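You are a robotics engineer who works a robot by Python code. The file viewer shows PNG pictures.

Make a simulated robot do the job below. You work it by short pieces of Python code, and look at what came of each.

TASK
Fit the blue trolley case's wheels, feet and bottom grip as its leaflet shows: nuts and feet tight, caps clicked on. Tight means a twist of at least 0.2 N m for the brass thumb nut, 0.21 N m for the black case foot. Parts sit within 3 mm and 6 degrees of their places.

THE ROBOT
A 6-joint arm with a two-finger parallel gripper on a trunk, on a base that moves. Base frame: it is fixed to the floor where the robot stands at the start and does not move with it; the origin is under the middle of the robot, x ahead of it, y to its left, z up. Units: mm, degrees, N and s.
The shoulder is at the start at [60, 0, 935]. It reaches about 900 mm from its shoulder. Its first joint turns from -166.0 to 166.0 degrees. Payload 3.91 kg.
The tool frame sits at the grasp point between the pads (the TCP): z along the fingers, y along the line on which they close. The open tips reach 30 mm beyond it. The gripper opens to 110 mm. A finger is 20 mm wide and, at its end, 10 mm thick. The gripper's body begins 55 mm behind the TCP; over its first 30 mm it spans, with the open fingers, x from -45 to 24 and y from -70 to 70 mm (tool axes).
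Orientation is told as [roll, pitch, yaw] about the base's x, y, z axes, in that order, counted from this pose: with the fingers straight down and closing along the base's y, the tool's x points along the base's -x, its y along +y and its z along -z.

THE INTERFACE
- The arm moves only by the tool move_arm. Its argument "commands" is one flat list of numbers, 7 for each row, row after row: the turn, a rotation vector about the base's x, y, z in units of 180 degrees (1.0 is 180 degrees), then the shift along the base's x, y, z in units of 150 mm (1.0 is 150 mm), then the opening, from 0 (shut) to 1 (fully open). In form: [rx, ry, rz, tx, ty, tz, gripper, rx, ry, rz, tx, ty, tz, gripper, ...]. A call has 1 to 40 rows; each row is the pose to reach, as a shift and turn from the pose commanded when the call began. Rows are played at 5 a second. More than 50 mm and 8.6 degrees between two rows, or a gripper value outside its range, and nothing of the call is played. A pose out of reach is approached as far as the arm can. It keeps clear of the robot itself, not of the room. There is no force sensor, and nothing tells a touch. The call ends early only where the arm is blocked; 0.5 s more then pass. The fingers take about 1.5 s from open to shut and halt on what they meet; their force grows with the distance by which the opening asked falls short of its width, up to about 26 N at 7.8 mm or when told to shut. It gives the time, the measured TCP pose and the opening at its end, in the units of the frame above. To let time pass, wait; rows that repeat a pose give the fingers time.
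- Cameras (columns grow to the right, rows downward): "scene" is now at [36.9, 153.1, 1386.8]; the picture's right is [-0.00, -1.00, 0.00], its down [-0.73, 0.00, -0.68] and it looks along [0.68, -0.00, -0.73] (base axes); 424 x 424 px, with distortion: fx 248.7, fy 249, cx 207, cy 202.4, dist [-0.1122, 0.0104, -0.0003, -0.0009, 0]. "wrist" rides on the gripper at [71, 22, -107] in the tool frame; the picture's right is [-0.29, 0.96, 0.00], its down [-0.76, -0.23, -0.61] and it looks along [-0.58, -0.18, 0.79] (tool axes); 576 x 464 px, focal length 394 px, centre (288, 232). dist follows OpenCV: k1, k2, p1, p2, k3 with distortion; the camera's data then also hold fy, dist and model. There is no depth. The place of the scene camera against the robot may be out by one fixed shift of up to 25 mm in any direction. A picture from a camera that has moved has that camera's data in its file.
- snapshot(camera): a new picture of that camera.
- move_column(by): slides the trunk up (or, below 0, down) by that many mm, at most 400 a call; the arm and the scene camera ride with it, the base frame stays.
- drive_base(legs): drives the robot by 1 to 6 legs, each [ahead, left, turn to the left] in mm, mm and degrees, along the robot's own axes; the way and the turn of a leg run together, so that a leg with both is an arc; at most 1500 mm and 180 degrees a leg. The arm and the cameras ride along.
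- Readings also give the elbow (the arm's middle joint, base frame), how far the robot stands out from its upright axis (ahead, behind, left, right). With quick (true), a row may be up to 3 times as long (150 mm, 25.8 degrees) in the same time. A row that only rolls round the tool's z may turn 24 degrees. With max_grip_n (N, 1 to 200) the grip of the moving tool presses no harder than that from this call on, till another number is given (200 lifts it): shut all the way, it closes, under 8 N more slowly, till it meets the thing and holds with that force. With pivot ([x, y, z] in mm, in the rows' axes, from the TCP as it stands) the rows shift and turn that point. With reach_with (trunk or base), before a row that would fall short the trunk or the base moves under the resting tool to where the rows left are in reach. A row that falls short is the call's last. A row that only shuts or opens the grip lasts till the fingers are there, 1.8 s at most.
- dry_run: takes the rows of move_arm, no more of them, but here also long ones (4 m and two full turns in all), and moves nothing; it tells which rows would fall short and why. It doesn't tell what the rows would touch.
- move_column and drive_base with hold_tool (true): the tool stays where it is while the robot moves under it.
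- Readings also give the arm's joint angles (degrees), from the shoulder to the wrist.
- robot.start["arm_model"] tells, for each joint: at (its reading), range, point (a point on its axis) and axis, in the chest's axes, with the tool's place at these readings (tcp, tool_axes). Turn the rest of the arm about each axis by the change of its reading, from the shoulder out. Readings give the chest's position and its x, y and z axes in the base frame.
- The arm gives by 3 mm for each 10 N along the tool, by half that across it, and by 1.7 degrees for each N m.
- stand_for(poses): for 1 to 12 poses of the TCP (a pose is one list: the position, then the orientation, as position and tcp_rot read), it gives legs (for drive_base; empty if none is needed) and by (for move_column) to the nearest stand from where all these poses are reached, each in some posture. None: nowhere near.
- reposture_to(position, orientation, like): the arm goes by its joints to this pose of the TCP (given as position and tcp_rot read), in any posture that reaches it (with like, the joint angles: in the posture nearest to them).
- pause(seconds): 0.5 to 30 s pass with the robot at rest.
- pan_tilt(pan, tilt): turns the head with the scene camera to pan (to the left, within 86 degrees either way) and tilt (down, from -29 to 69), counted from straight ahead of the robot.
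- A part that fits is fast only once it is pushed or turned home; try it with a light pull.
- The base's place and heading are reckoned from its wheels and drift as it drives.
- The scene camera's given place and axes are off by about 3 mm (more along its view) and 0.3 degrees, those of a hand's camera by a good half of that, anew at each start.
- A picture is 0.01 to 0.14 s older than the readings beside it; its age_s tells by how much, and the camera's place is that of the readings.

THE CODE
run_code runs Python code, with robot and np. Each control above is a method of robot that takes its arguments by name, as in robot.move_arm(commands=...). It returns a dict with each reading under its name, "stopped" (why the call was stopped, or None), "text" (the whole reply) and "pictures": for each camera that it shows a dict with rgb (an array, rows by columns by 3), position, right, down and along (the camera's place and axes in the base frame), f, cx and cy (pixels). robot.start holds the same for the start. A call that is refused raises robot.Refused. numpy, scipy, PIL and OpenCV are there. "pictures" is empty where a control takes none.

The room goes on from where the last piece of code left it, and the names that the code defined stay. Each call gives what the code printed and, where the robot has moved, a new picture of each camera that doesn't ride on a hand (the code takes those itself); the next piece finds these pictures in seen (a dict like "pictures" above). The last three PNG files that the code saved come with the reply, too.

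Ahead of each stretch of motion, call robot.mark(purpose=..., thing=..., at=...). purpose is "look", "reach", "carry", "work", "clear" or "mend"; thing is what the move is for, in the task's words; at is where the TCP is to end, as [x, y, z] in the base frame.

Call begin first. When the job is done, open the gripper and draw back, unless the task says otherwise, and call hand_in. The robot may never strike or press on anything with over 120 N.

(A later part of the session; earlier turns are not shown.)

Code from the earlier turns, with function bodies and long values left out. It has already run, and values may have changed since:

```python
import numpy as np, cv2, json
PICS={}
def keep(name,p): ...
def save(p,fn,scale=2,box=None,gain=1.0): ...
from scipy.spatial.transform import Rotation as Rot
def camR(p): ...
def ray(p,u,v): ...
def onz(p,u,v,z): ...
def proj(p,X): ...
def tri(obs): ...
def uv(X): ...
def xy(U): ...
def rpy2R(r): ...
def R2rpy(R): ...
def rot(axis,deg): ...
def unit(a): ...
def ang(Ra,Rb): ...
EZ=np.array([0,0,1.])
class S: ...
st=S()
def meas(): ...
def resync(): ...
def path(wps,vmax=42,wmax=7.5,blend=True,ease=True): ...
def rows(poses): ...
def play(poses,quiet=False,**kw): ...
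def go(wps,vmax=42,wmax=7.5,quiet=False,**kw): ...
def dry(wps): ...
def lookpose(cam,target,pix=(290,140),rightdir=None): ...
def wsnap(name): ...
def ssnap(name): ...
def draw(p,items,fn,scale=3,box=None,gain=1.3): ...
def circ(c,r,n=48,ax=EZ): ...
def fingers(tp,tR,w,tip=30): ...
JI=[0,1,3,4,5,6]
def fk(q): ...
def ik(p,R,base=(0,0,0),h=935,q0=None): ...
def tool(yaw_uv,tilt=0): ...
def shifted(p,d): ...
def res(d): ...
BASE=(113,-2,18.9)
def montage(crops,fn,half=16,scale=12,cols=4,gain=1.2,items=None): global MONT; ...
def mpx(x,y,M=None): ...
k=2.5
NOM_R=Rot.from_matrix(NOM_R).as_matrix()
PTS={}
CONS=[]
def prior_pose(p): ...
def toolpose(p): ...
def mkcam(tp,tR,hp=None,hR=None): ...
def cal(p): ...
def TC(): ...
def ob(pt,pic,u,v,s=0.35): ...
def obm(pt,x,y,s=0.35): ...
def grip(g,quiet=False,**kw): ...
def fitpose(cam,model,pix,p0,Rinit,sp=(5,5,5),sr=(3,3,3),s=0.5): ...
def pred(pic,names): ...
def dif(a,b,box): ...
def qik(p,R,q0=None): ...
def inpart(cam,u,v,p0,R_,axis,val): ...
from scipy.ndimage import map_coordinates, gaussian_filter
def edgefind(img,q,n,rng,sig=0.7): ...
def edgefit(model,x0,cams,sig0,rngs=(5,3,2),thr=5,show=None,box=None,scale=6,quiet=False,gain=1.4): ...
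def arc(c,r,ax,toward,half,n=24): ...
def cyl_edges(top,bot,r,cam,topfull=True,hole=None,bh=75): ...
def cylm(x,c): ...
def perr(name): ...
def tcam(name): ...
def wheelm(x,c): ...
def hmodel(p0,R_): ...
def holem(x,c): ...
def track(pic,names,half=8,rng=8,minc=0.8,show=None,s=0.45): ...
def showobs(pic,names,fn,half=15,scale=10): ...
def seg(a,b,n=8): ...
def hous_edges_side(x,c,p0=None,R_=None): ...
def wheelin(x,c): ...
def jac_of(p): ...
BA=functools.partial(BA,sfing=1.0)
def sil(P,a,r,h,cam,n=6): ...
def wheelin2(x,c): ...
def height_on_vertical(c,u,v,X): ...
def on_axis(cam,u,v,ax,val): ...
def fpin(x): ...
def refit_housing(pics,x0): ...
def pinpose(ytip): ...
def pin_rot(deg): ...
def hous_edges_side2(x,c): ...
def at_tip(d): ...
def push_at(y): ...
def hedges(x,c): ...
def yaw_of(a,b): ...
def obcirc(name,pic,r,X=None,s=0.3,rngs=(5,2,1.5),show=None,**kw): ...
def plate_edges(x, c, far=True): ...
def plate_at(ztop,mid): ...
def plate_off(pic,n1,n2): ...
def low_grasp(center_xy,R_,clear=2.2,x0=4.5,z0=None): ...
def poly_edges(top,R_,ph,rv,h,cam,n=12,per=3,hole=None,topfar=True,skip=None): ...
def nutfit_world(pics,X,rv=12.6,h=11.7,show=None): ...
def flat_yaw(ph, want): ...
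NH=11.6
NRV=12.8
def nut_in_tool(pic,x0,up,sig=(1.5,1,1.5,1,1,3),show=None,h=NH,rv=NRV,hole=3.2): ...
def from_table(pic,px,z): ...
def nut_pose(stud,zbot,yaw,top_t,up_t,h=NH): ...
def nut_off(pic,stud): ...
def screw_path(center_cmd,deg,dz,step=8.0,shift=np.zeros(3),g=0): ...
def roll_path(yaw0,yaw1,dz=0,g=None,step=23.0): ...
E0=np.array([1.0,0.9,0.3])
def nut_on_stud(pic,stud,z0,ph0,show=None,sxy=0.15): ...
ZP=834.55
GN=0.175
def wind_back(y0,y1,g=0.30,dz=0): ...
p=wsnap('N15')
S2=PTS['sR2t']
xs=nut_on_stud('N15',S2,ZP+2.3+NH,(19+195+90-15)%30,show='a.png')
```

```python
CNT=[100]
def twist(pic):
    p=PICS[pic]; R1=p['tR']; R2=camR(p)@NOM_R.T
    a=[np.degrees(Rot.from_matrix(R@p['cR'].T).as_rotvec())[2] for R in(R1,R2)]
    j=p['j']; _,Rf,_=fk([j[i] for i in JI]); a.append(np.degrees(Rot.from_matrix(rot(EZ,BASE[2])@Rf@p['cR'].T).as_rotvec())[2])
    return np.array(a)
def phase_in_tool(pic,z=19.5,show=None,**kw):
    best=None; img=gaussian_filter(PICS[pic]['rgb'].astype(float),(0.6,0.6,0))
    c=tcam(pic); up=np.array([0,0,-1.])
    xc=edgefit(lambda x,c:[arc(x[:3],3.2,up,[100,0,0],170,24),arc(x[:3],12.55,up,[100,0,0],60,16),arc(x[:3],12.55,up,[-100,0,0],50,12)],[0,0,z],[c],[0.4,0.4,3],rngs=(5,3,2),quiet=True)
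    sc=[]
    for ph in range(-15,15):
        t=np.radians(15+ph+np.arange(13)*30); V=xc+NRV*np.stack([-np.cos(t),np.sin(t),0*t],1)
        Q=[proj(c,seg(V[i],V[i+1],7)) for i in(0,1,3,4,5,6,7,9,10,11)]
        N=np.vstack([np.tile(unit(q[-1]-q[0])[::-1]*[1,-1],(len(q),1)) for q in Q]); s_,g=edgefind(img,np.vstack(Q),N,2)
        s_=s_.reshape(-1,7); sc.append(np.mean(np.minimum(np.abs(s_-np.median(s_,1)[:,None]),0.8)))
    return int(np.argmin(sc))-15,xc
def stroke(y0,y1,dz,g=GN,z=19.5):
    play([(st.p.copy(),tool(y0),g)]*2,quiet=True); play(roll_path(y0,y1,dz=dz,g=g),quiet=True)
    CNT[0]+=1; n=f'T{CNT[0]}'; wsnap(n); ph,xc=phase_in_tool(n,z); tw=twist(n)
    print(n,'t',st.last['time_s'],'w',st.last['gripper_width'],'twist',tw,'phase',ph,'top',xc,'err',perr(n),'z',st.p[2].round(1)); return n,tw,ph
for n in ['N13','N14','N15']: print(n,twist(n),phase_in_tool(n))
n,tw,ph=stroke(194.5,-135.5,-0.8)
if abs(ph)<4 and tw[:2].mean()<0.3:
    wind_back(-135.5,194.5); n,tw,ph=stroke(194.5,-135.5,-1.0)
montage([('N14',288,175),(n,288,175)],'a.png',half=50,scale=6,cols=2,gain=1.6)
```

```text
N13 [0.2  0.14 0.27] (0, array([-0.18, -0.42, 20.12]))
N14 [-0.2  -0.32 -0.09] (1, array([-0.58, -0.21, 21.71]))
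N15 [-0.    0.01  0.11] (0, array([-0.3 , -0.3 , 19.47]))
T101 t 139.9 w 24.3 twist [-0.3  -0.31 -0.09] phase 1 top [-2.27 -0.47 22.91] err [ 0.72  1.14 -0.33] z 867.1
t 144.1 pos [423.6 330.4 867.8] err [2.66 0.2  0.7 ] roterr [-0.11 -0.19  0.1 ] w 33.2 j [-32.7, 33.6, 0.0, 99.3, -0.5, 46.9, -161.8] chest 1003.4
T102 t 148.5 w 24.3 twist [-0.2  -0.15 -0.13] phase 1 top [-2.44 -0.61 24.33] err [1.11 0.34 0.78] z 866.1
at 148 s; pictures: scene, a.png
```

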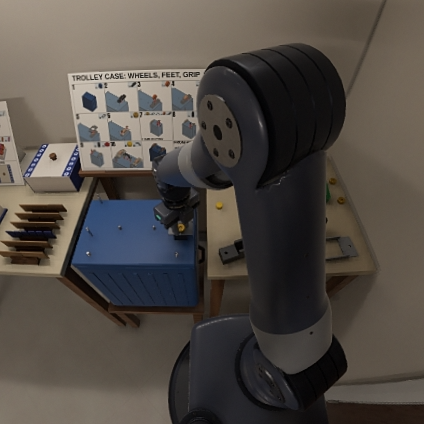

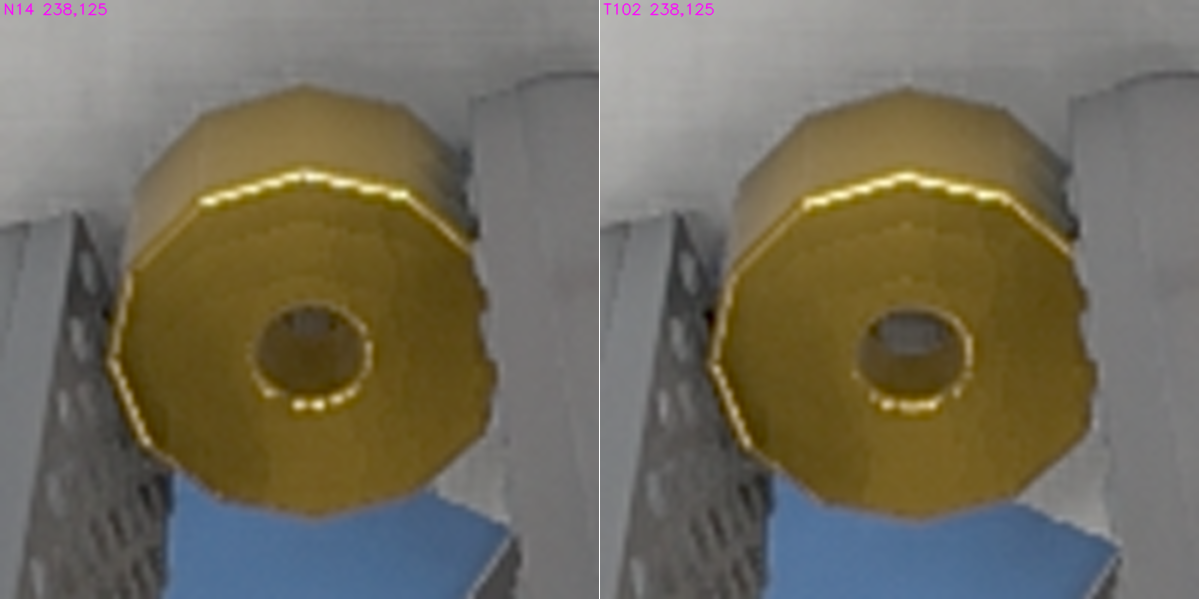

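```python
wind_back(-135.5,194.5)
p=wsnap('N16'); track('N16',['fRt','gRt']); BA(verbose=False); S2=PTS['sR2t']
xs=nut_on_stud('N16',S2,ZP+1+NH,(19+194.5+90-15)%30); print(flat_yaw(xs[3],195),perr('N16'))
montage([('N13',288,175),('N15',288,175),('N16',288,175)],'a.png',half=50,scale=5,cols=3,gain=1.6)
```

```text
t 152.6 pos [421.5 331.3 867. ] err [0.56 1.1  0.9 ] roterr [-0.25 -0.17  0.3 ] w 33.1 j [-32.6, 33.9, 0.0, 99.1, -0.4, 47.0, -162.0] chest 1003.4
  trk N16 fRt 0.97 [-0.75  0.25] N15 
  trk N16 gRt 0.99 [-0.75  0.75] N15 
HE [ 2.39 -0.41 -2.12  0.03 -0.02  0.02] f -0.0 dq [-0. -0.  0.  0. -0.  0.] fing [-0.21  0.72 -0.77] chi2 163.2 px 0.16 tool px 0.88 pose rms [0.46 0.41 0.36 0.02 0.02 0.02]
edgefit [421.87 331.34 847.14  18.11] n 68 med 0.23 inl 0.99
nut gap above plate 0.99 xy off [-0.13  0.02]
194.11279203461487 [0.57 1.38 0.14]
at 153 s; pictures: scene, a.png
```

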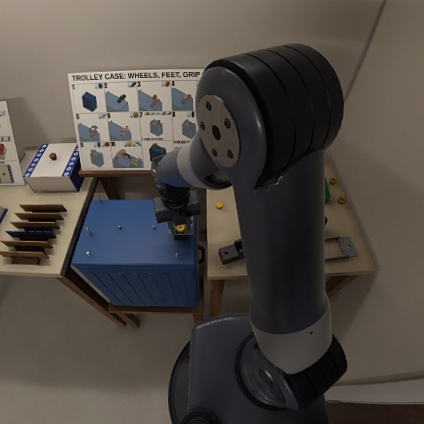

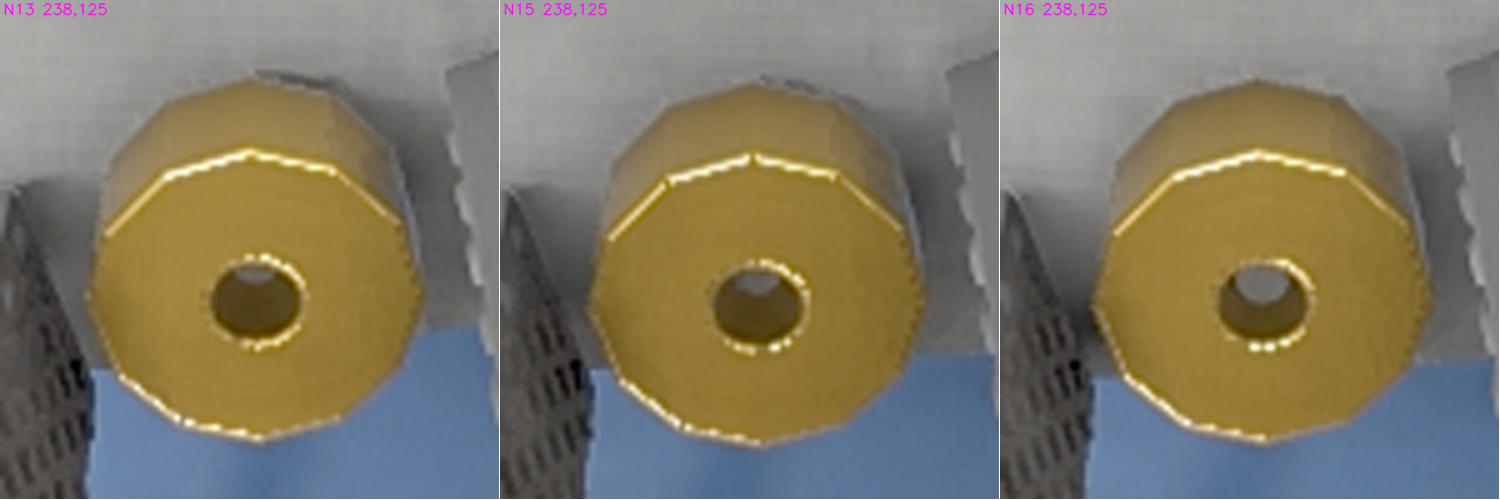

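```python
def turn(y0,y1,dz=0,g=GN,z=19.5,step=23.0):
    play(roll_path(y0,y1,dz=dz,g=g,step=step),quiet=True)
    CNT[0]+=1; n=f'T{CNT[0]}'; wsnap(n); ph,xc=phase_in_tool(n,z); tw=twist(n)
    print(n,'yaw',y1,'t',st.last['time_s'],'w',st.last['gripper_width'],'twist',tw,'phase',ph,'err',perr(n),'z',st.p[2].round(1)); return n,tw,ph
play([(st.p.copy(),tool(194.2),GN)]*2,quiet=True)
y=194.2; names=[]
for y1 in (35,-50,-135.5):
    n,tw,ph=turn(y,y1,dz=-0.2); y=y1; names.append(n)
    if abs(ph)>=4 or tw[:2].mean()>0.35: break
montage([(n,288,175) for n in names],'a.png',half=50,scale=5,cols=3,gain=1.6)
```

```text
T103 yaw 35 t 155.1 w 24.3 twist [-0.1  -0.11 -0.03] phase 0 err [1.21 1.7  0.66] z 865.9
T104 yaw -50 t 156.4 w 24.3 twist [-0.2  -0.33 -0.16] phase 1 err [0.33 0.39 0.66] z 865.7
T105 yaw -135.5 t 157.7 w 24.9 twist [ 0.1  -0.03  0.07] phase -15 err [0.59 0.36 0.43] z 865.5
at 158 s; pictures: scene, a.png
```

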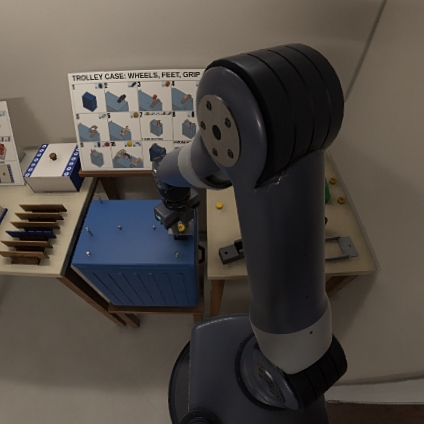

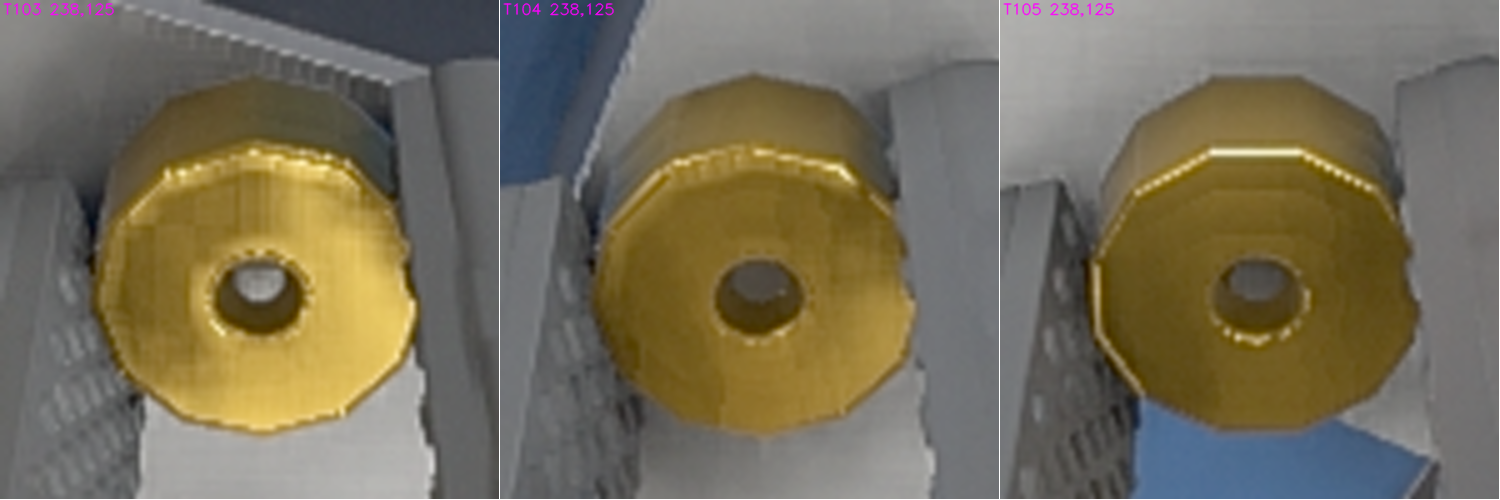

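```python
wind_back(-135.5,-60.5,g=0.28)
play([(st.p.copy(),tool(-60.5),0)]*2,quiet=True)
n,tw,ph=turn(-60.5,-60.5001,g=0); names=[n]
n,tw,ph=turn(-60.5,-66.5,g=0); names.append(n)
n,tw,ph=turn(-66.5,-80.5,g=0); names.append(n)
montage([(n,288,175) for n in names],'a.png',half=50,scale=5,cols=3,gain=1.6)
```

```text
t 159.7 pos [422.7 330.8 865.2] err [ 1.76  0.6  -0.3 ] roterr [-0.28 -0.02  0.2 ] w 30.7 j [-32.5, 34.1, 0.0, 99.1, -0.2, 46.9, 92.9] chest 1003.4
T106 yaw -60.5001 t 160.9 w 23.9 twist [-0.    0.1   0.03] phase -1 err [ 0.91  0.65 -0.32] z 865.5
T107 yaw -66.5 t 161.6 w 24.1 twist [0.9  0.94 1.  ] phase 4 err [-0.37  1.52 -0.55] z 865.5
T108 yaw -80.5 t 162.4 w 24.4 twist [0.5  0.5  0.54] phase -14 err [ 0.62  1.36 -0.15] z 865.5
at 162 s; pictures: scene, a.png
```

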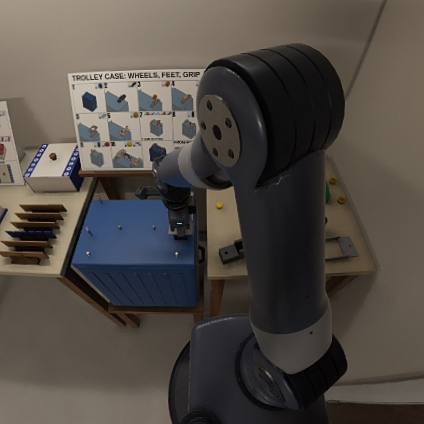

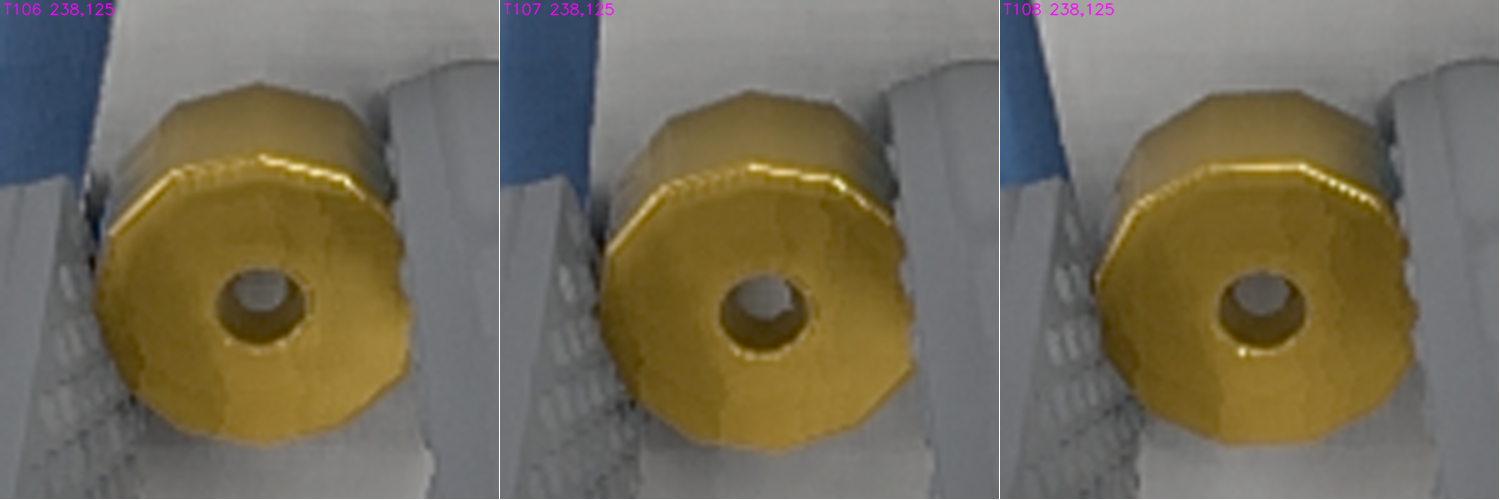

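```python
robot.mark(purpose='clear',thing='brass thumb nut',at=[float(x) for x in st.p+[0,0,60]])
grip(0.30)
xn=nutfit_world(['A3','A4'],PTS['n1']); yw=flat_yaw(xn[3],-16); print(uv(xn[:2]),yw)
Rn=tool(yw,23); pg=low_grasp(xn[:2],Rn,clear=1.0,x0=3.5); print(qik(pg,Rn),qik(pg-Rn[:,2]*32,Rn))
go([(st.p+[0,0,45],st.R,0.3,25)],quiet=True)
robot.mark(purpose='reach',thing='brass thumb nut',at=[float(x) for x in pg])
wps=[(xy([560,110,930]),tool(-66,5),0.35),(pg-Rn[:,2]*85+xy([-10,0,0]),Rn,0.35),(pg-Rn[:,2]*32,Rn,0.35,25)]
dry(wps+[(pg,Rn,0.33)]); go(wps)
p=wsnap('N20'); save(p,'a.png',2.5,gain=1.3)
```

```text
t 162.9 pos [422.4 330.5 865. ] err [ 1.46  0.3  -0.5 ] roterr [ 0.14 -0.04 -0.  ] w 32.7 j [-32.5, 33.8, 0.0, 99.5, 0.1, 46.4, 112.8] chest 1003.4
edgefit [930.2   58.58 791.43  31.82  12.92  11.29] n 102 med 0.14 inl 0.96
[ 898.59 -247.46] -2.177715357413973
(array([ 18.,  80.,  22.,   7.,  56., -18.]), np.float64(0.0), 676) (array([ 18.,  74.,  28.,   7.,  56., -19.]), np.float64(0.0), 664)
18 every row is in reach
t 168.3 pos [910.3  51.6 841.7] err [ 0.2  -0.9  -0.48] roterr [ 0.03 -0.1  -0.12] w 38.4 j [17.7, 73.9, 0.0, 28.7, 7.3, 55.2, -18.6] chest 1004.3
at 168 s; pictures: scene, a.png
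```

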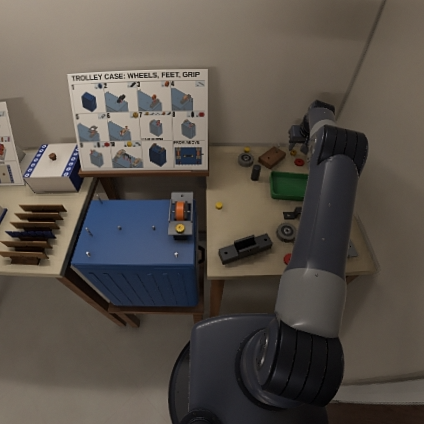

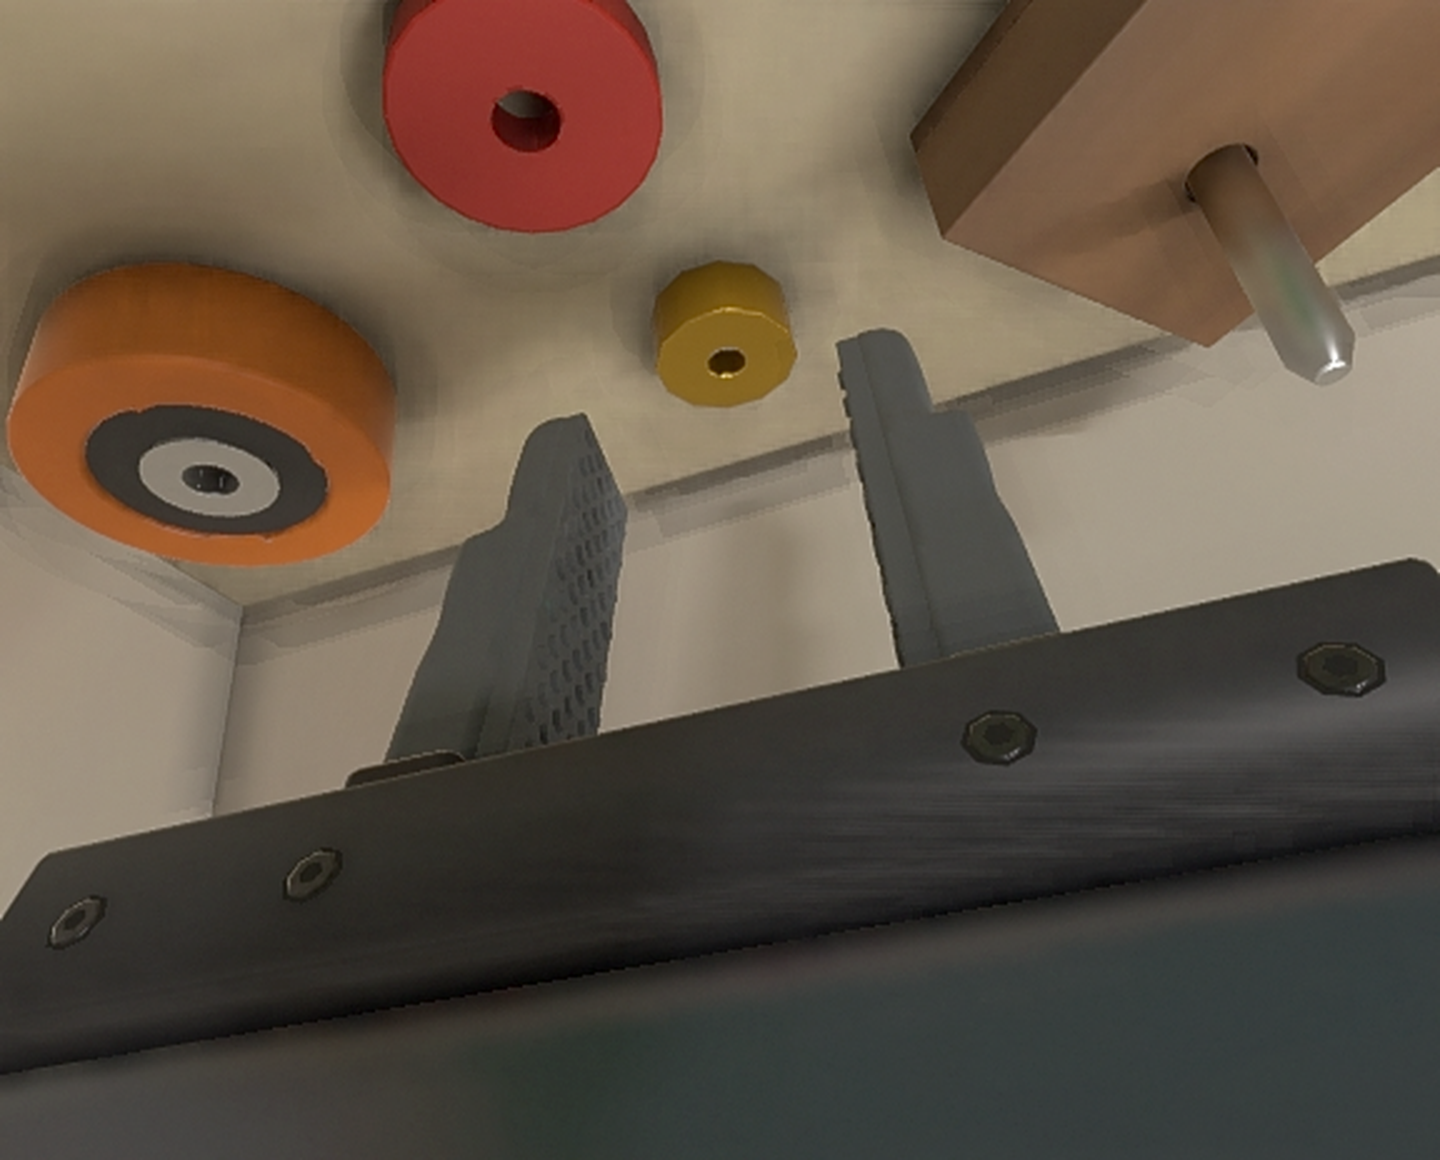

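```python
obcirc('n1','N20',3.2); obcirc('red2','N20',4.4); obcirc('or2','N20',4.4); ob('blk3','N20',944/k,237/k,0.6); ob('pin2t','N20',1330/k,372/k,0.6)
CONS[:]=[g for g in CONS]
BA(only=['n1','red2','or2','pin2','n4'])
xn=nutfit_world(['N20'],PTS['n1']); yw=flat_yaw(xn[3],-2); print(uv(xn[:2]),yw,perr('N20'))
ZT=PTS['n1'][2]-11.7
Rn=tool(yw,23); pg=low_grasp(xn[:2],Rn,clear=0.7,x0=3.5)-perr('N20')*0.6
go([(pg,Rn,0.30)],vmax=14)
play([(pg,Rn,0)]*3)
p=wsnap('N21')
robot.mark(purpose='carry',thing='brass thumb nut',at=[float(x) for x in xy([628,172,873])])
go([(pg+[0,0,6],Rn,0,4),(pg+xy([-6,0,22]),Rn,0,9)])
p=wsnap('N22')
montage([('N21',288,165),('N22',288,165)],'a.png',half=50,scale=5,cols=2,gain=1.6); print(dif('N21','N22',(272,160,308,190)))
```

```text
circ n1 N20 r 3.22 dpx [-0.81  1.32]
  circ red2 N20 r 4.76 dpx [-1.54  2.24]
  circ or2 N20 r 4.45 dpx [-1.77  1.48]
HE [ 2.37 -0.4  -2.05  0.03 -0.03  0.03] f -0.0 dq [-0. -0.  0.  0. -0.  0.] fing [-0.21  0.71 -0.75] chi2 168.3 px 0.16 tool px 0.91 pose rms [0.45 0.41 0.37 0.02 0.02 0.02]
  n4 [ 654.66 -365.2   791.57] [0.34 0.46 0.39]
  n1 [ 898.9  -247.72  791.63] [0.46 0.26 0.41]
  pin2t [ 879.89 -170.51  839.89] [0.49 0.29 0.45]
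  red2 [ 846.08 -259.71  787.38] [0.43 0.27 0.49]
  or2 [ 878.05 -337.42  801.56] [0.56 0.4  0.5 ]
  pin2h [ 879.51 -170.29  803.38] [0.69 0.36 0.51]
edgefit [930.35  58.48 791.62   3.08  12.77  11.46] n 48 med 0.12 inl 1.0
[ 898.7 -247.6] -0.9198398029046473 [ 0.49 -0.62 -0.63]
t 169.8 pos [922.7  58.  812.5] err [ 0.72  1.79 -0.03] roterr [-0.09  0.29  0.12] w 33.0 j [17.5, 79.8, 0.0, 21.4, 7.6, 57.1, -19.7] chest 1004.3
t 170.7 pos [922.4  57.9 812.2] err [ 0.42  1.69 -0.33] roterr [-0.03  0.1   0.02] w 24.0 j [17.5, 79.6, 0.0, 21.9, 7.8, 56.6, -19.8] chest 1004.3
t 172.0 pos [917.8  55.7 834.9] err [1.49 1.44 0.37] roterr [-0.03  0.1   0.02] w 24.0 j [17.6, 76.3, 0.0, 24.7, 7.8, 57.1, -20.0] chest 1004.3
(array([-0.04,  0.01], dtype=float32), 0.998)
at 172 s; pictures: scene, a.png
```

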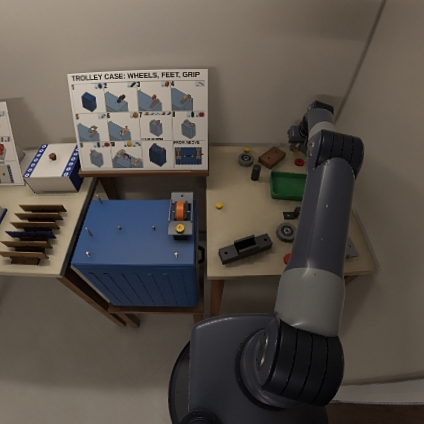

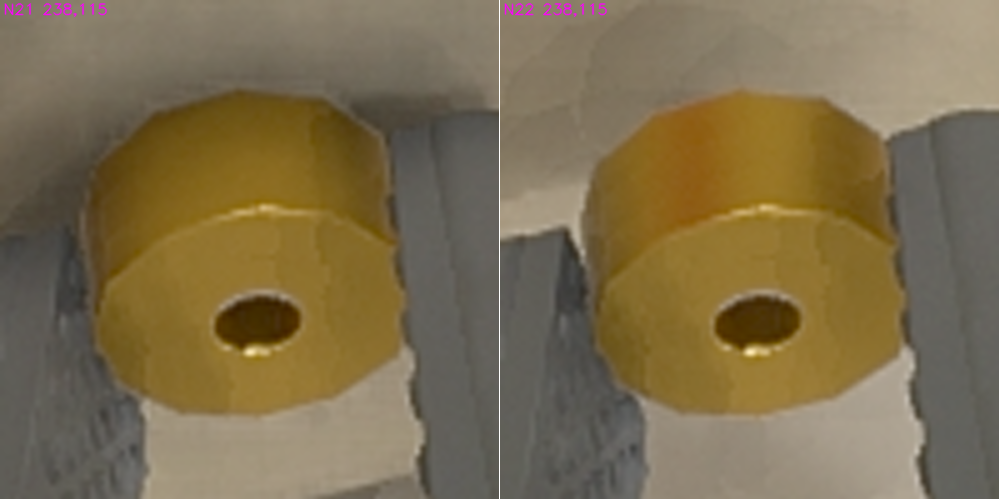

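```python
obcirc('red2','N21',4.76); obcirc('or2','N21',4.4); BA(verbose=False)
t0,up=from_table('N21',(238+257/5,115+321/5),PTS['n1'][2]); print(t0,up)
xnt,nup=nut_in_tool('N21',np.r_[t0,0,0,0],up,sig=(0.5,0.5,0.5,0.3,0.3,3))
S1=PTS['sR1t']
ph,Rh=nut_pose(S1,S1[2]+16,95,xnt[:3],nup); print(Rh@nup,qik(ph,Rh))
wps=[(st.p+xy([-25,8,55]),tool(2,23),0,25),(xy([635,-10,925]),tool(65,23),0),(ph+xy([0,-25,25]),Rh,0),(ph-E0*[1,1,0],Rh,0,12)]
dry(wps); go(wps,vmax=38)
p=wsnap('N23'); save(p,'a.png',2.5,gain=1.3)
print(dif('N22','N23',(272,165,308,190)))
montage(pred('N23',['sR1t','gRt','gLt','pR_b','pR_c']),'b.png',half=14,scale=11,cols=5)
```

```text
circ red2 N21 r 4.75 dpx [ 0.41 -0.81]
  circ or2 N21 r 4.46 dpx [-0.72 -0.41]
HE [ 2.35 -0.4  -2.03  0.03 -0.02  0.03] f -0.0 dq [-0. -0.  0.  0. -0.  0.] fing [-0.21  0.7  -0.75] chi2 170.1 px 0.16 tool px 0.9 pose rms [0.45 0.41 0.36 0.02 0.02 0.02]
[ 1.22  0.15 22.34] [-0.39  0.   -0.92]
edgefit [ 0.78  0.04 23.12 -0.05  0.27  1.38] n 76 med 0.23 inl 0.95
[-0. -0.  1.] (array([-15.,  43.,  80.,  28.,  56., -95.]), np.float64(0.0), 496)
19 every row is in reach
t 176.9 pos [541.7 362.7 894.8] err [ 0.49 -2.1   1.88] roterr [0.08 0.34 0.12] w 24.0 j [-15.3, 42.7, 0.0, 80.5, 27.8, 56.1, -95.5] chest 1004.9
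(array([ 0.14, -0.16], dtype=float32), 0.893)
at 177 s; pictures: scene, a.png, b.png
```

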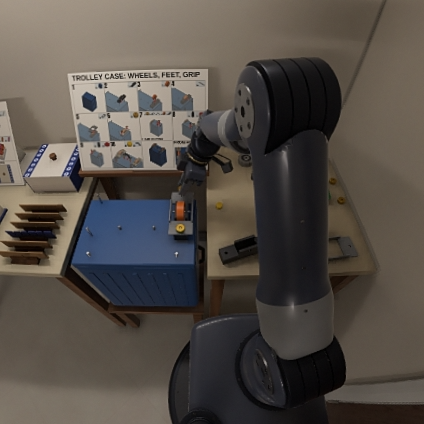

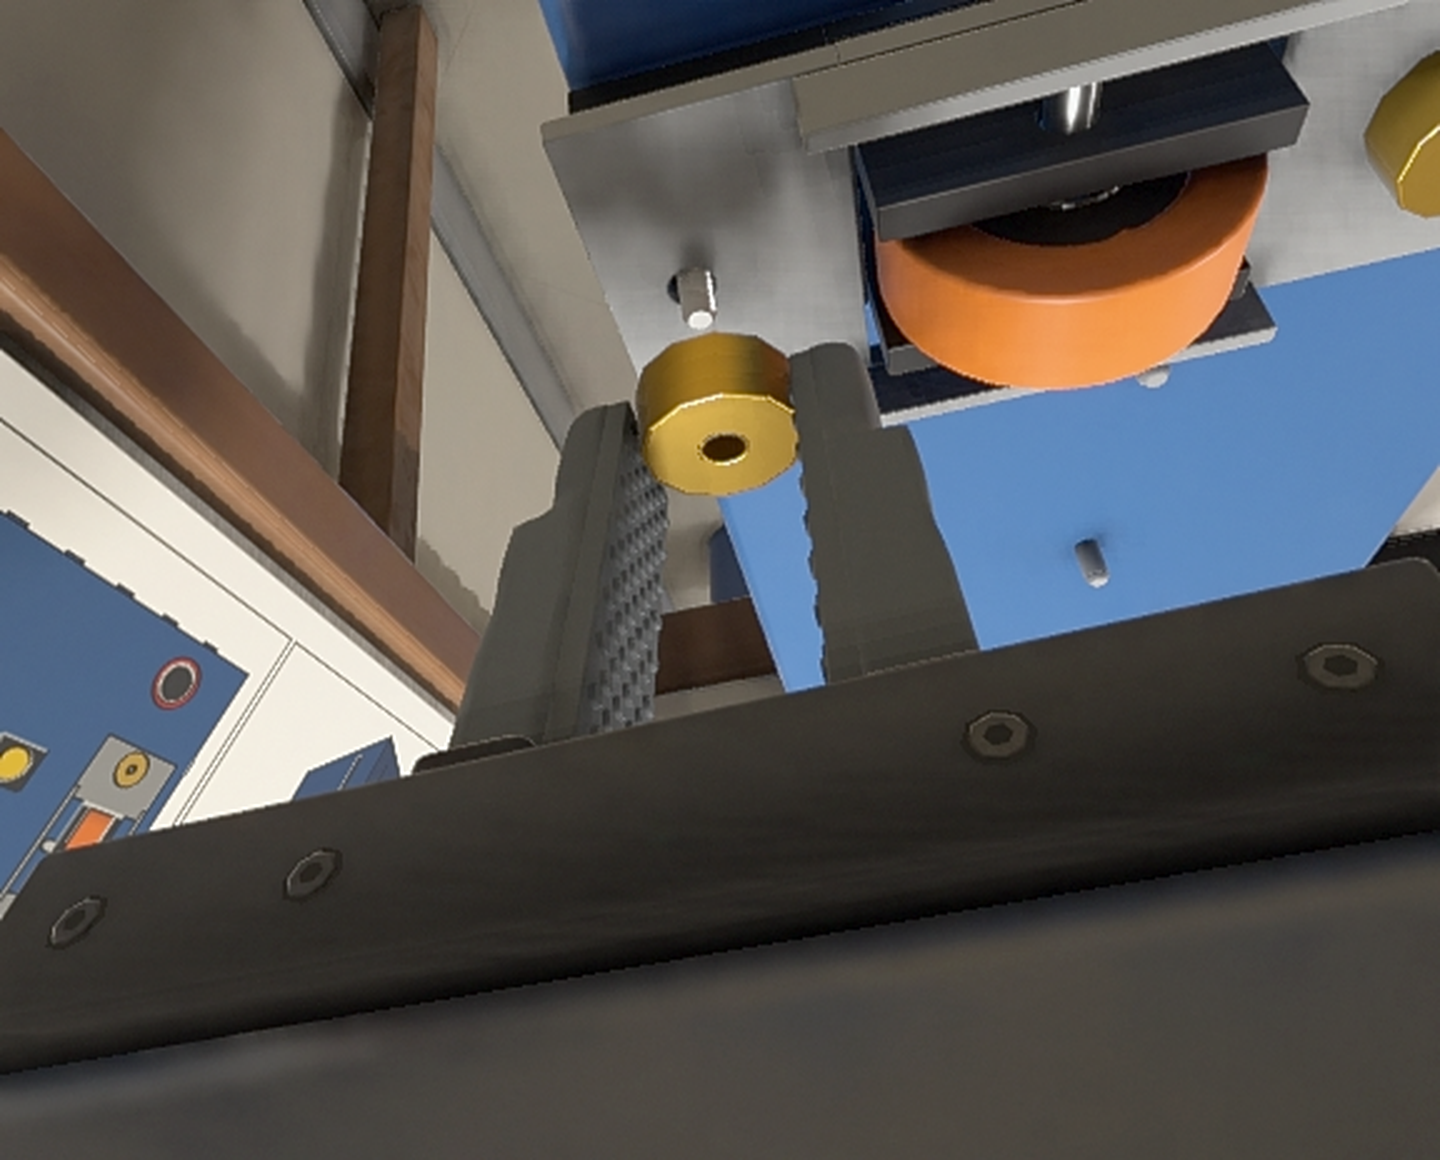

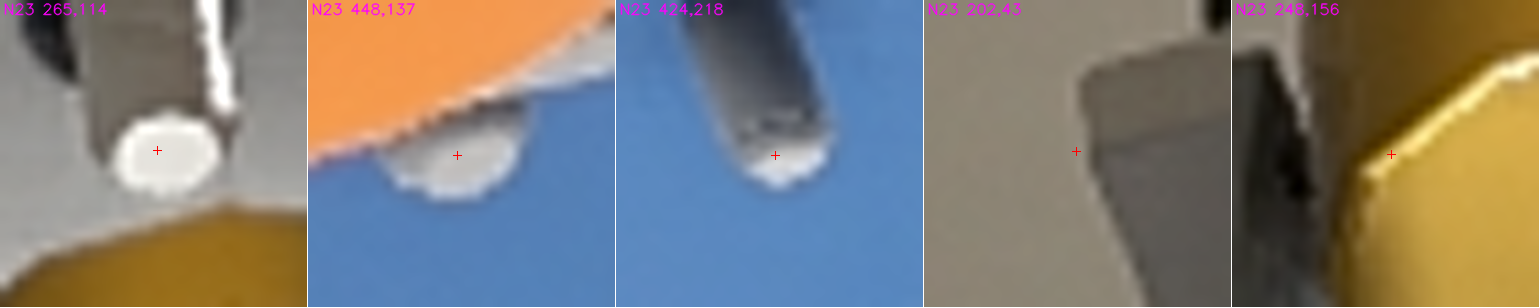

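```python
for a in [('sR1t',167,155),('gRt',462,166,.6),('gLt',785,163,.5)]: obm(*a)
ob('pR_b2','N23',*mpx(1090,152)[1:]); PTS['pR_b2']=PTS['pR_b'].copy()
ob('wR','N23',1309/k,104/k,0.5); PTS['wR']=onz(cal('N23'),1309/k,104/k,846.8)
CONS.append(lambda D:(D['pR_b2'][2]-D['pR_b'][2])/0.2); CONS.append(lambda D:(D['wR'][2]-846.7)/1.0)
BA(only=['sR1'])
S1=PTS['sR1t']; o=nut_off('N23',S1); print(perr('N23'))
q=st.p-o+[0,0,4.5]
go([(q+[0,0,4],st.R,0,6),(q,st.R,0,4)])
p=wsnap('N24'); track('N24',['gRt','gLt','pR_b2','wR']); BA(verbose=False); o=nut_off('N24',PTS['sR1t']); print(perr('N24'))
```

```text
HE [ 2.3  -0.4  -2.06  0.04 -0.    0.03] f -0.0 dq [-0. -0.  0.  0. -0.  0.] fing [-0.21  0.7  -0.77] chi2 172.5 px 0.16 tool px 0.9 pose rms [0.45 0.41 0.36 0.01 0.02 0.02]
  sR1t [630.93 177.47 843.75] [0.15 0.18 0.25]
nut underside - tip [-0.82 -1.5  17.14] tilt [ 0.08 -0.15]
[ 0.83 -0.86  1.15]
t 177.9 pos [541.5 367.5 881.9] err [-0.    1.01  1.62] roterr [-0.05  0.38  0.16] w 24.0 j [-15.5, 44.2, 0.0, 80.6, 28.3, 54.7, -96.2] chest 1004.9
  trk N24 gRt 0.75 [7.25 8.  ] N23 REJ
  trk N24 gLt 0.5 [-2.25 -3.  ] W4 REJ
  trk N24 pR_b2 0.98 [2.25 2.5 ] N23 
  trk N24 wR 0.99 [0.5  3.75] N23 
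HE [ 2.34 -0.42 -2.05  0.03 -0.    0.02] f -0.0 dq [-0. -0.  0. -0. -0.  0.] fing [-0.21  0.71 -0.72] chi2 177.7 px 0.16 tool px 0.87 pose rms [0.45 0.41 0.37 0.01 0.02 0.02]
nut underside - tip [0.09 1.15 3.83] tilt [ 0.19 -0.1 ]
[0.55 0.28 0.55]
at 178 s; pictures: scene
```

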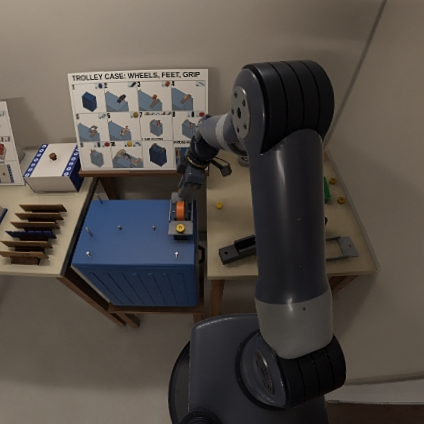

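```python
q=st.p-np.r_[o[:2]*0.65,0]
robot.mark(purpose='work',thing='brass thumb nut',at=[float(x) for x in q-[0,0,o[2]+6]])
go([(q-[0,0,2],st.R,0,3),(q-[0,0,o[2]+6.0],st.R,0,3.5)])
p=wsnap('N25'); track('N25',['pR_b2','wR']); BA(verbose=False); o=nut_off('N25',PTS['sR1t']); print(perr('N25'))
print(dif('N24','N25',(272,165,308,190)))
```

```text
t 178.9 pos [542.  366.  871.6] err [0.31 0.24 1.15] roterr [-0.01  0.3   0.12] w 24.0 j [-15.4, 45.1, 0.0, 80.9, 28.7, 53.6, -97.0] chest 1004.9
  trk N25 pR_b2 0.99 [-0.25 -1.5 ] N24 
  trk N25 wR 0.99 [-2.25 -0.5 ] N23 
HE [ 2.34 -0.43 -2.07  0.03 -0.01  0.02] f -0.0 dq [-0. -0.  0. -0. -0.  0.] fing [-0.21  0.71 -0.74] chi2 181.2 px 0.16 tool px 0.88 pose rms [0.45 0.41 0.38 0.01 0.02 0.02]
nut underside - tip [-0.08  0.55 -5.06] tilt [ 0.12 -0.15]
[0.38 0.37 1.45]
(array([-0.06, -0.08], dtype=float32), 0.997)
at 179 s; pictures: scene
```

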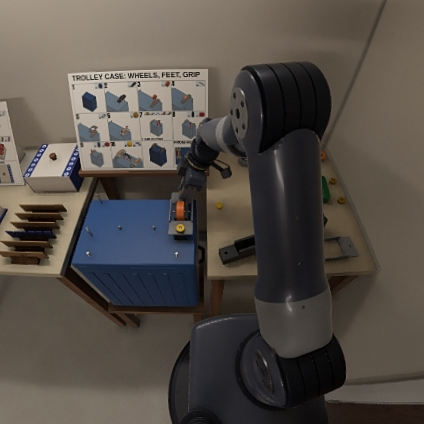

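```python
cc=st.p+st.R@xnt[:3]
ps=screw_path(cc,202,-0.5,shift=np.array([-0.2,-0.3,-1.0]))
print(robot.dry_run(commands=rows(ps))['text'])
play(ps)
p=wsnap('N26'); print(dif('N25','N26',(272,165,308,190))); o=nut_off('N26',PTS['sR1t'])
S1=PTS['sR1t']
grip(0.30,quiet=True)
pv=np.r_[S1[:2],ZP+3.6+31.0]-E0
go([(pv,tool(-90),0.30)],quiet=True)
play(roll_path(-90,193))
p=wsnap('N27'); save(p,'a.png',2.5,gain=1.3)
xs=nut_on_stud('N27',S1,ZP+3.6+NH,(19+193+90-15)%30,sxy=0.4); print(flat_yaw(xs[3],193),perr('N27'))
```

```text
every row is in reach
t 184.6 pos [539.  380.1 871.1] err [ 1.23 -1.17  2.15] roterr [-0.11 -0.19  0.18] w 24.0 j [-31.8, 56.0, 0.0, 59.7, -15.4, 82.1, 143.0] chest 1004.9
(array([-0.25, -0.05], dtype=float32), 0.886)
nut underside - tip [-0.25 -0.1  -6.04] tilt [0.   0.17]
t 190.1 pos [537.9 370.9 869. ] err [ 0.15 -1.42  0.15] roterr [-0.03 -0.14  0.2 ] w 33.0 j [-25.2, 46.1, 0.0, 75.8, -0.1, 58.0, -168.2] chest 1004.9
edgefit [538.46 373.09 850.41  17.54] n 68 med 0.32 inl 0.9
nut gap above plate 4.26 xy off [-0.29 -0.13]
193.53502425830663 [-0.08 -0.37  0.85]
at 190 s; pictures: scene, a.png
```

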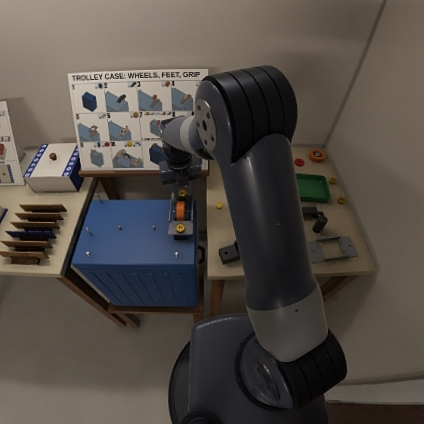

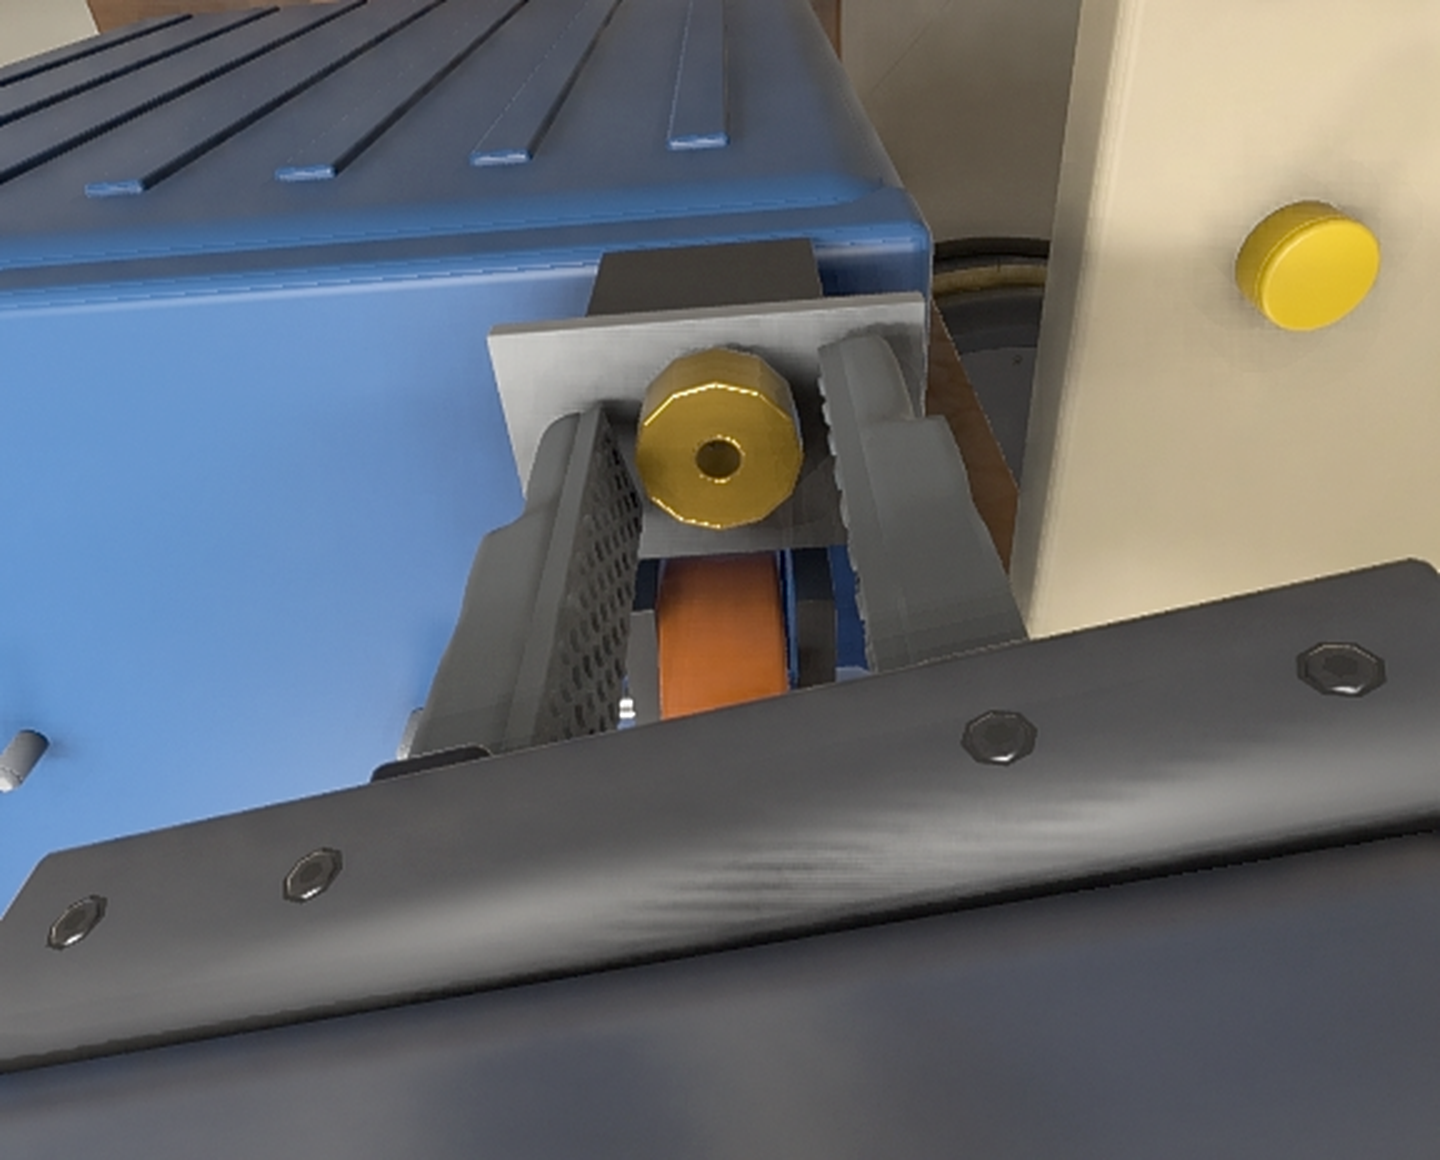

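```python
def seated(tw,ph): return abs(ph)>=4 or tw.mean()>0.33
def run_down(y0,y1,nfull,pitch=1.0,shift=np.zeros(3),parts=(200,65,65),g=0,gopen=0.30,zmin=None,z=19.5,maxs=6):
    out=[]
    for i in range(maxs):
        if i>0: wind_back(y1,y0,g=gopen)
        play([(st.p+(shift if i==0 else 0),tool(y0),g)]*2,quiet=True)
        y=y0
        for d in ((y0-y1,) if i<nfull else parts):
            dz=-pitch*d/360
            if zmin is not None: dz=max(dz,min(0,zmin-st.p[2]))
            n,tw,ph=turn(y,y-d,dz=dz,g=g,z=z); y-=d; out.append(n)
            if seated(tw,ph): return out,y
    return out,y
names,y=run_down(193.3,-136.7,3,shift=np.array([0.6,0.8,-0.3]),zmin=865.4,maxs=5)
montage([(n,288,175) for n in names[-3:]],'a.png',half=50,scale=5,cols=3,gain=1.6)
```

```text
T109 yaw -136.7 t 194.1 w 24.0 twist [-0.2  -0.23 -0.09] phase 1 err [-0.15  0.09  0.29] z 867.6
t 198.4 pos [539.  373.3 868.3] err [0.65 0.18 0.67] roterr [-0.37 -0.35  0.2 ] w 33.0 j [-25.4, 46.4, 0.0, 75.5, -0.4, 58.0, -168.1] chest 1004.9
T110 yaw -136.7 t 203.0 w 23.9 twist [ 0.   -0.05  0.01] phase 0 err [0.47 1.79 0.42] z 866.7
t 207.2 pos [538.2 374.2 866.1] err [-0.15  1.08 -0.62] roterr [-0.17 -0.11 -0.  ] w 33.1 j [-25.3, 46.5, 0.0, 75.5, -0.2, 57.7, -168.1] chest 1004.9
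T111 yaw -136.7 t 211.5 w 24.2 twist [-0.2  -0.28 -0.05] phase 0 err [0.5  0.73 0.7 ] z 865.8
t 215.7 pos [538.4 373.3 866.3] err [0.05 0.18 0.5 ] roterr [-0.19  0.12  0.2 ] w 32.8 j [-25.2, 46.8, 0.0, 75.1, -0.1, 58.2, -168.5] chest 1004.9
T112 yaw -6.699999999999989 t 218.8 w 23.7 twist [0.   0.13 0.21] phase 0 err [-0.37  0.1   0.4 ] z 865.4
T113 yaw -71.69999999999999 t 219.9 w 24.2 twist [1.   0.83 0.9 ] phase 3 err [-0.6   1.24  0.63] z 865.4
at 220 s; pictures: scene, a.png
```

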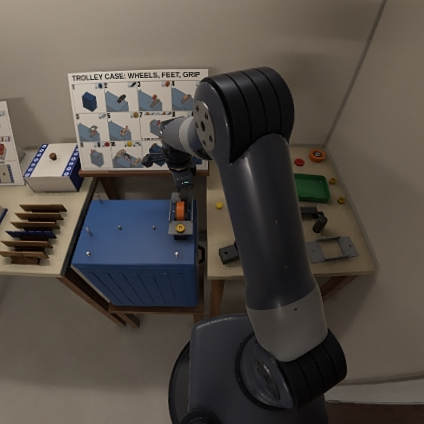

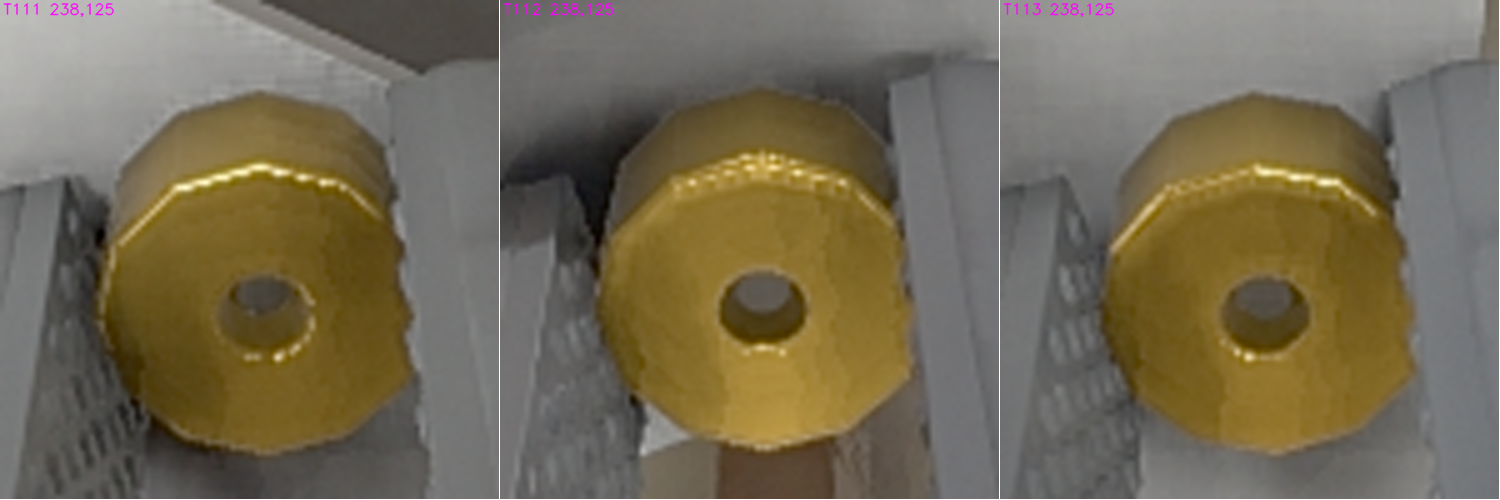

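```python
robot.mark(purpose='clear',thing='brass thumb nut',at=[float(x) for x in st.p+[0,0,50]])
grip(0.30,quiet=True)
hA1=onz(cal('N13'),530+(772-616)/11,202+165/11,ZT+29); s4=cal('s4')
hA1s=onz(s4,200+156/6,130+738/6,ZT+29); hA2s=onz(s4,200+394/6,130+658/6,ZT+29)
print(uv(hA1),uv(hA1s),uv(hA2s),np.linalg.norm(hA2s-hA1s))
yA=yaw_of(hA1s,hA2s); cA=hA1+62*unit(hA2s-hA1s); print(yA,uv(cA))
Rg=tool(yA); pgA=np.r_[cA[:2],817]+Rg[:,0]*14
go([(st.p+[0,0,48],st.R,0.33,25)],quiet=True)
robot.mark(purpose='reach',thing='wheel housing',at=[float(x) for x in pgA])
go([(xy([580,115,925]),Rg,0.5),(pgA+[0,0,85],Rg,0.58),(pgA+[0,0,58],Rg,0.58,25)])
p=wsnap('HA1'); save(p,'a.png',2.5,gain=1.4)
```

```text
[447.53  47.12 808.93] [449.17  50.44 808.93] [490.34 -66.01 808.93] 123.51318484771808
-70.53153221144959 [468.19 -11.34 808.93]
t 224.2 pos [438.5 152.5 876.8] err [ 0.83 -0.17  1.8 ] roterr [ 0.    0.   -0.07] w 64.2 j [-8.0, 21.3, 0.0, 117.6, 0.1, 41.0, 78.4] chest 1004.9
at 224 s; pictures: scene, a.png
```

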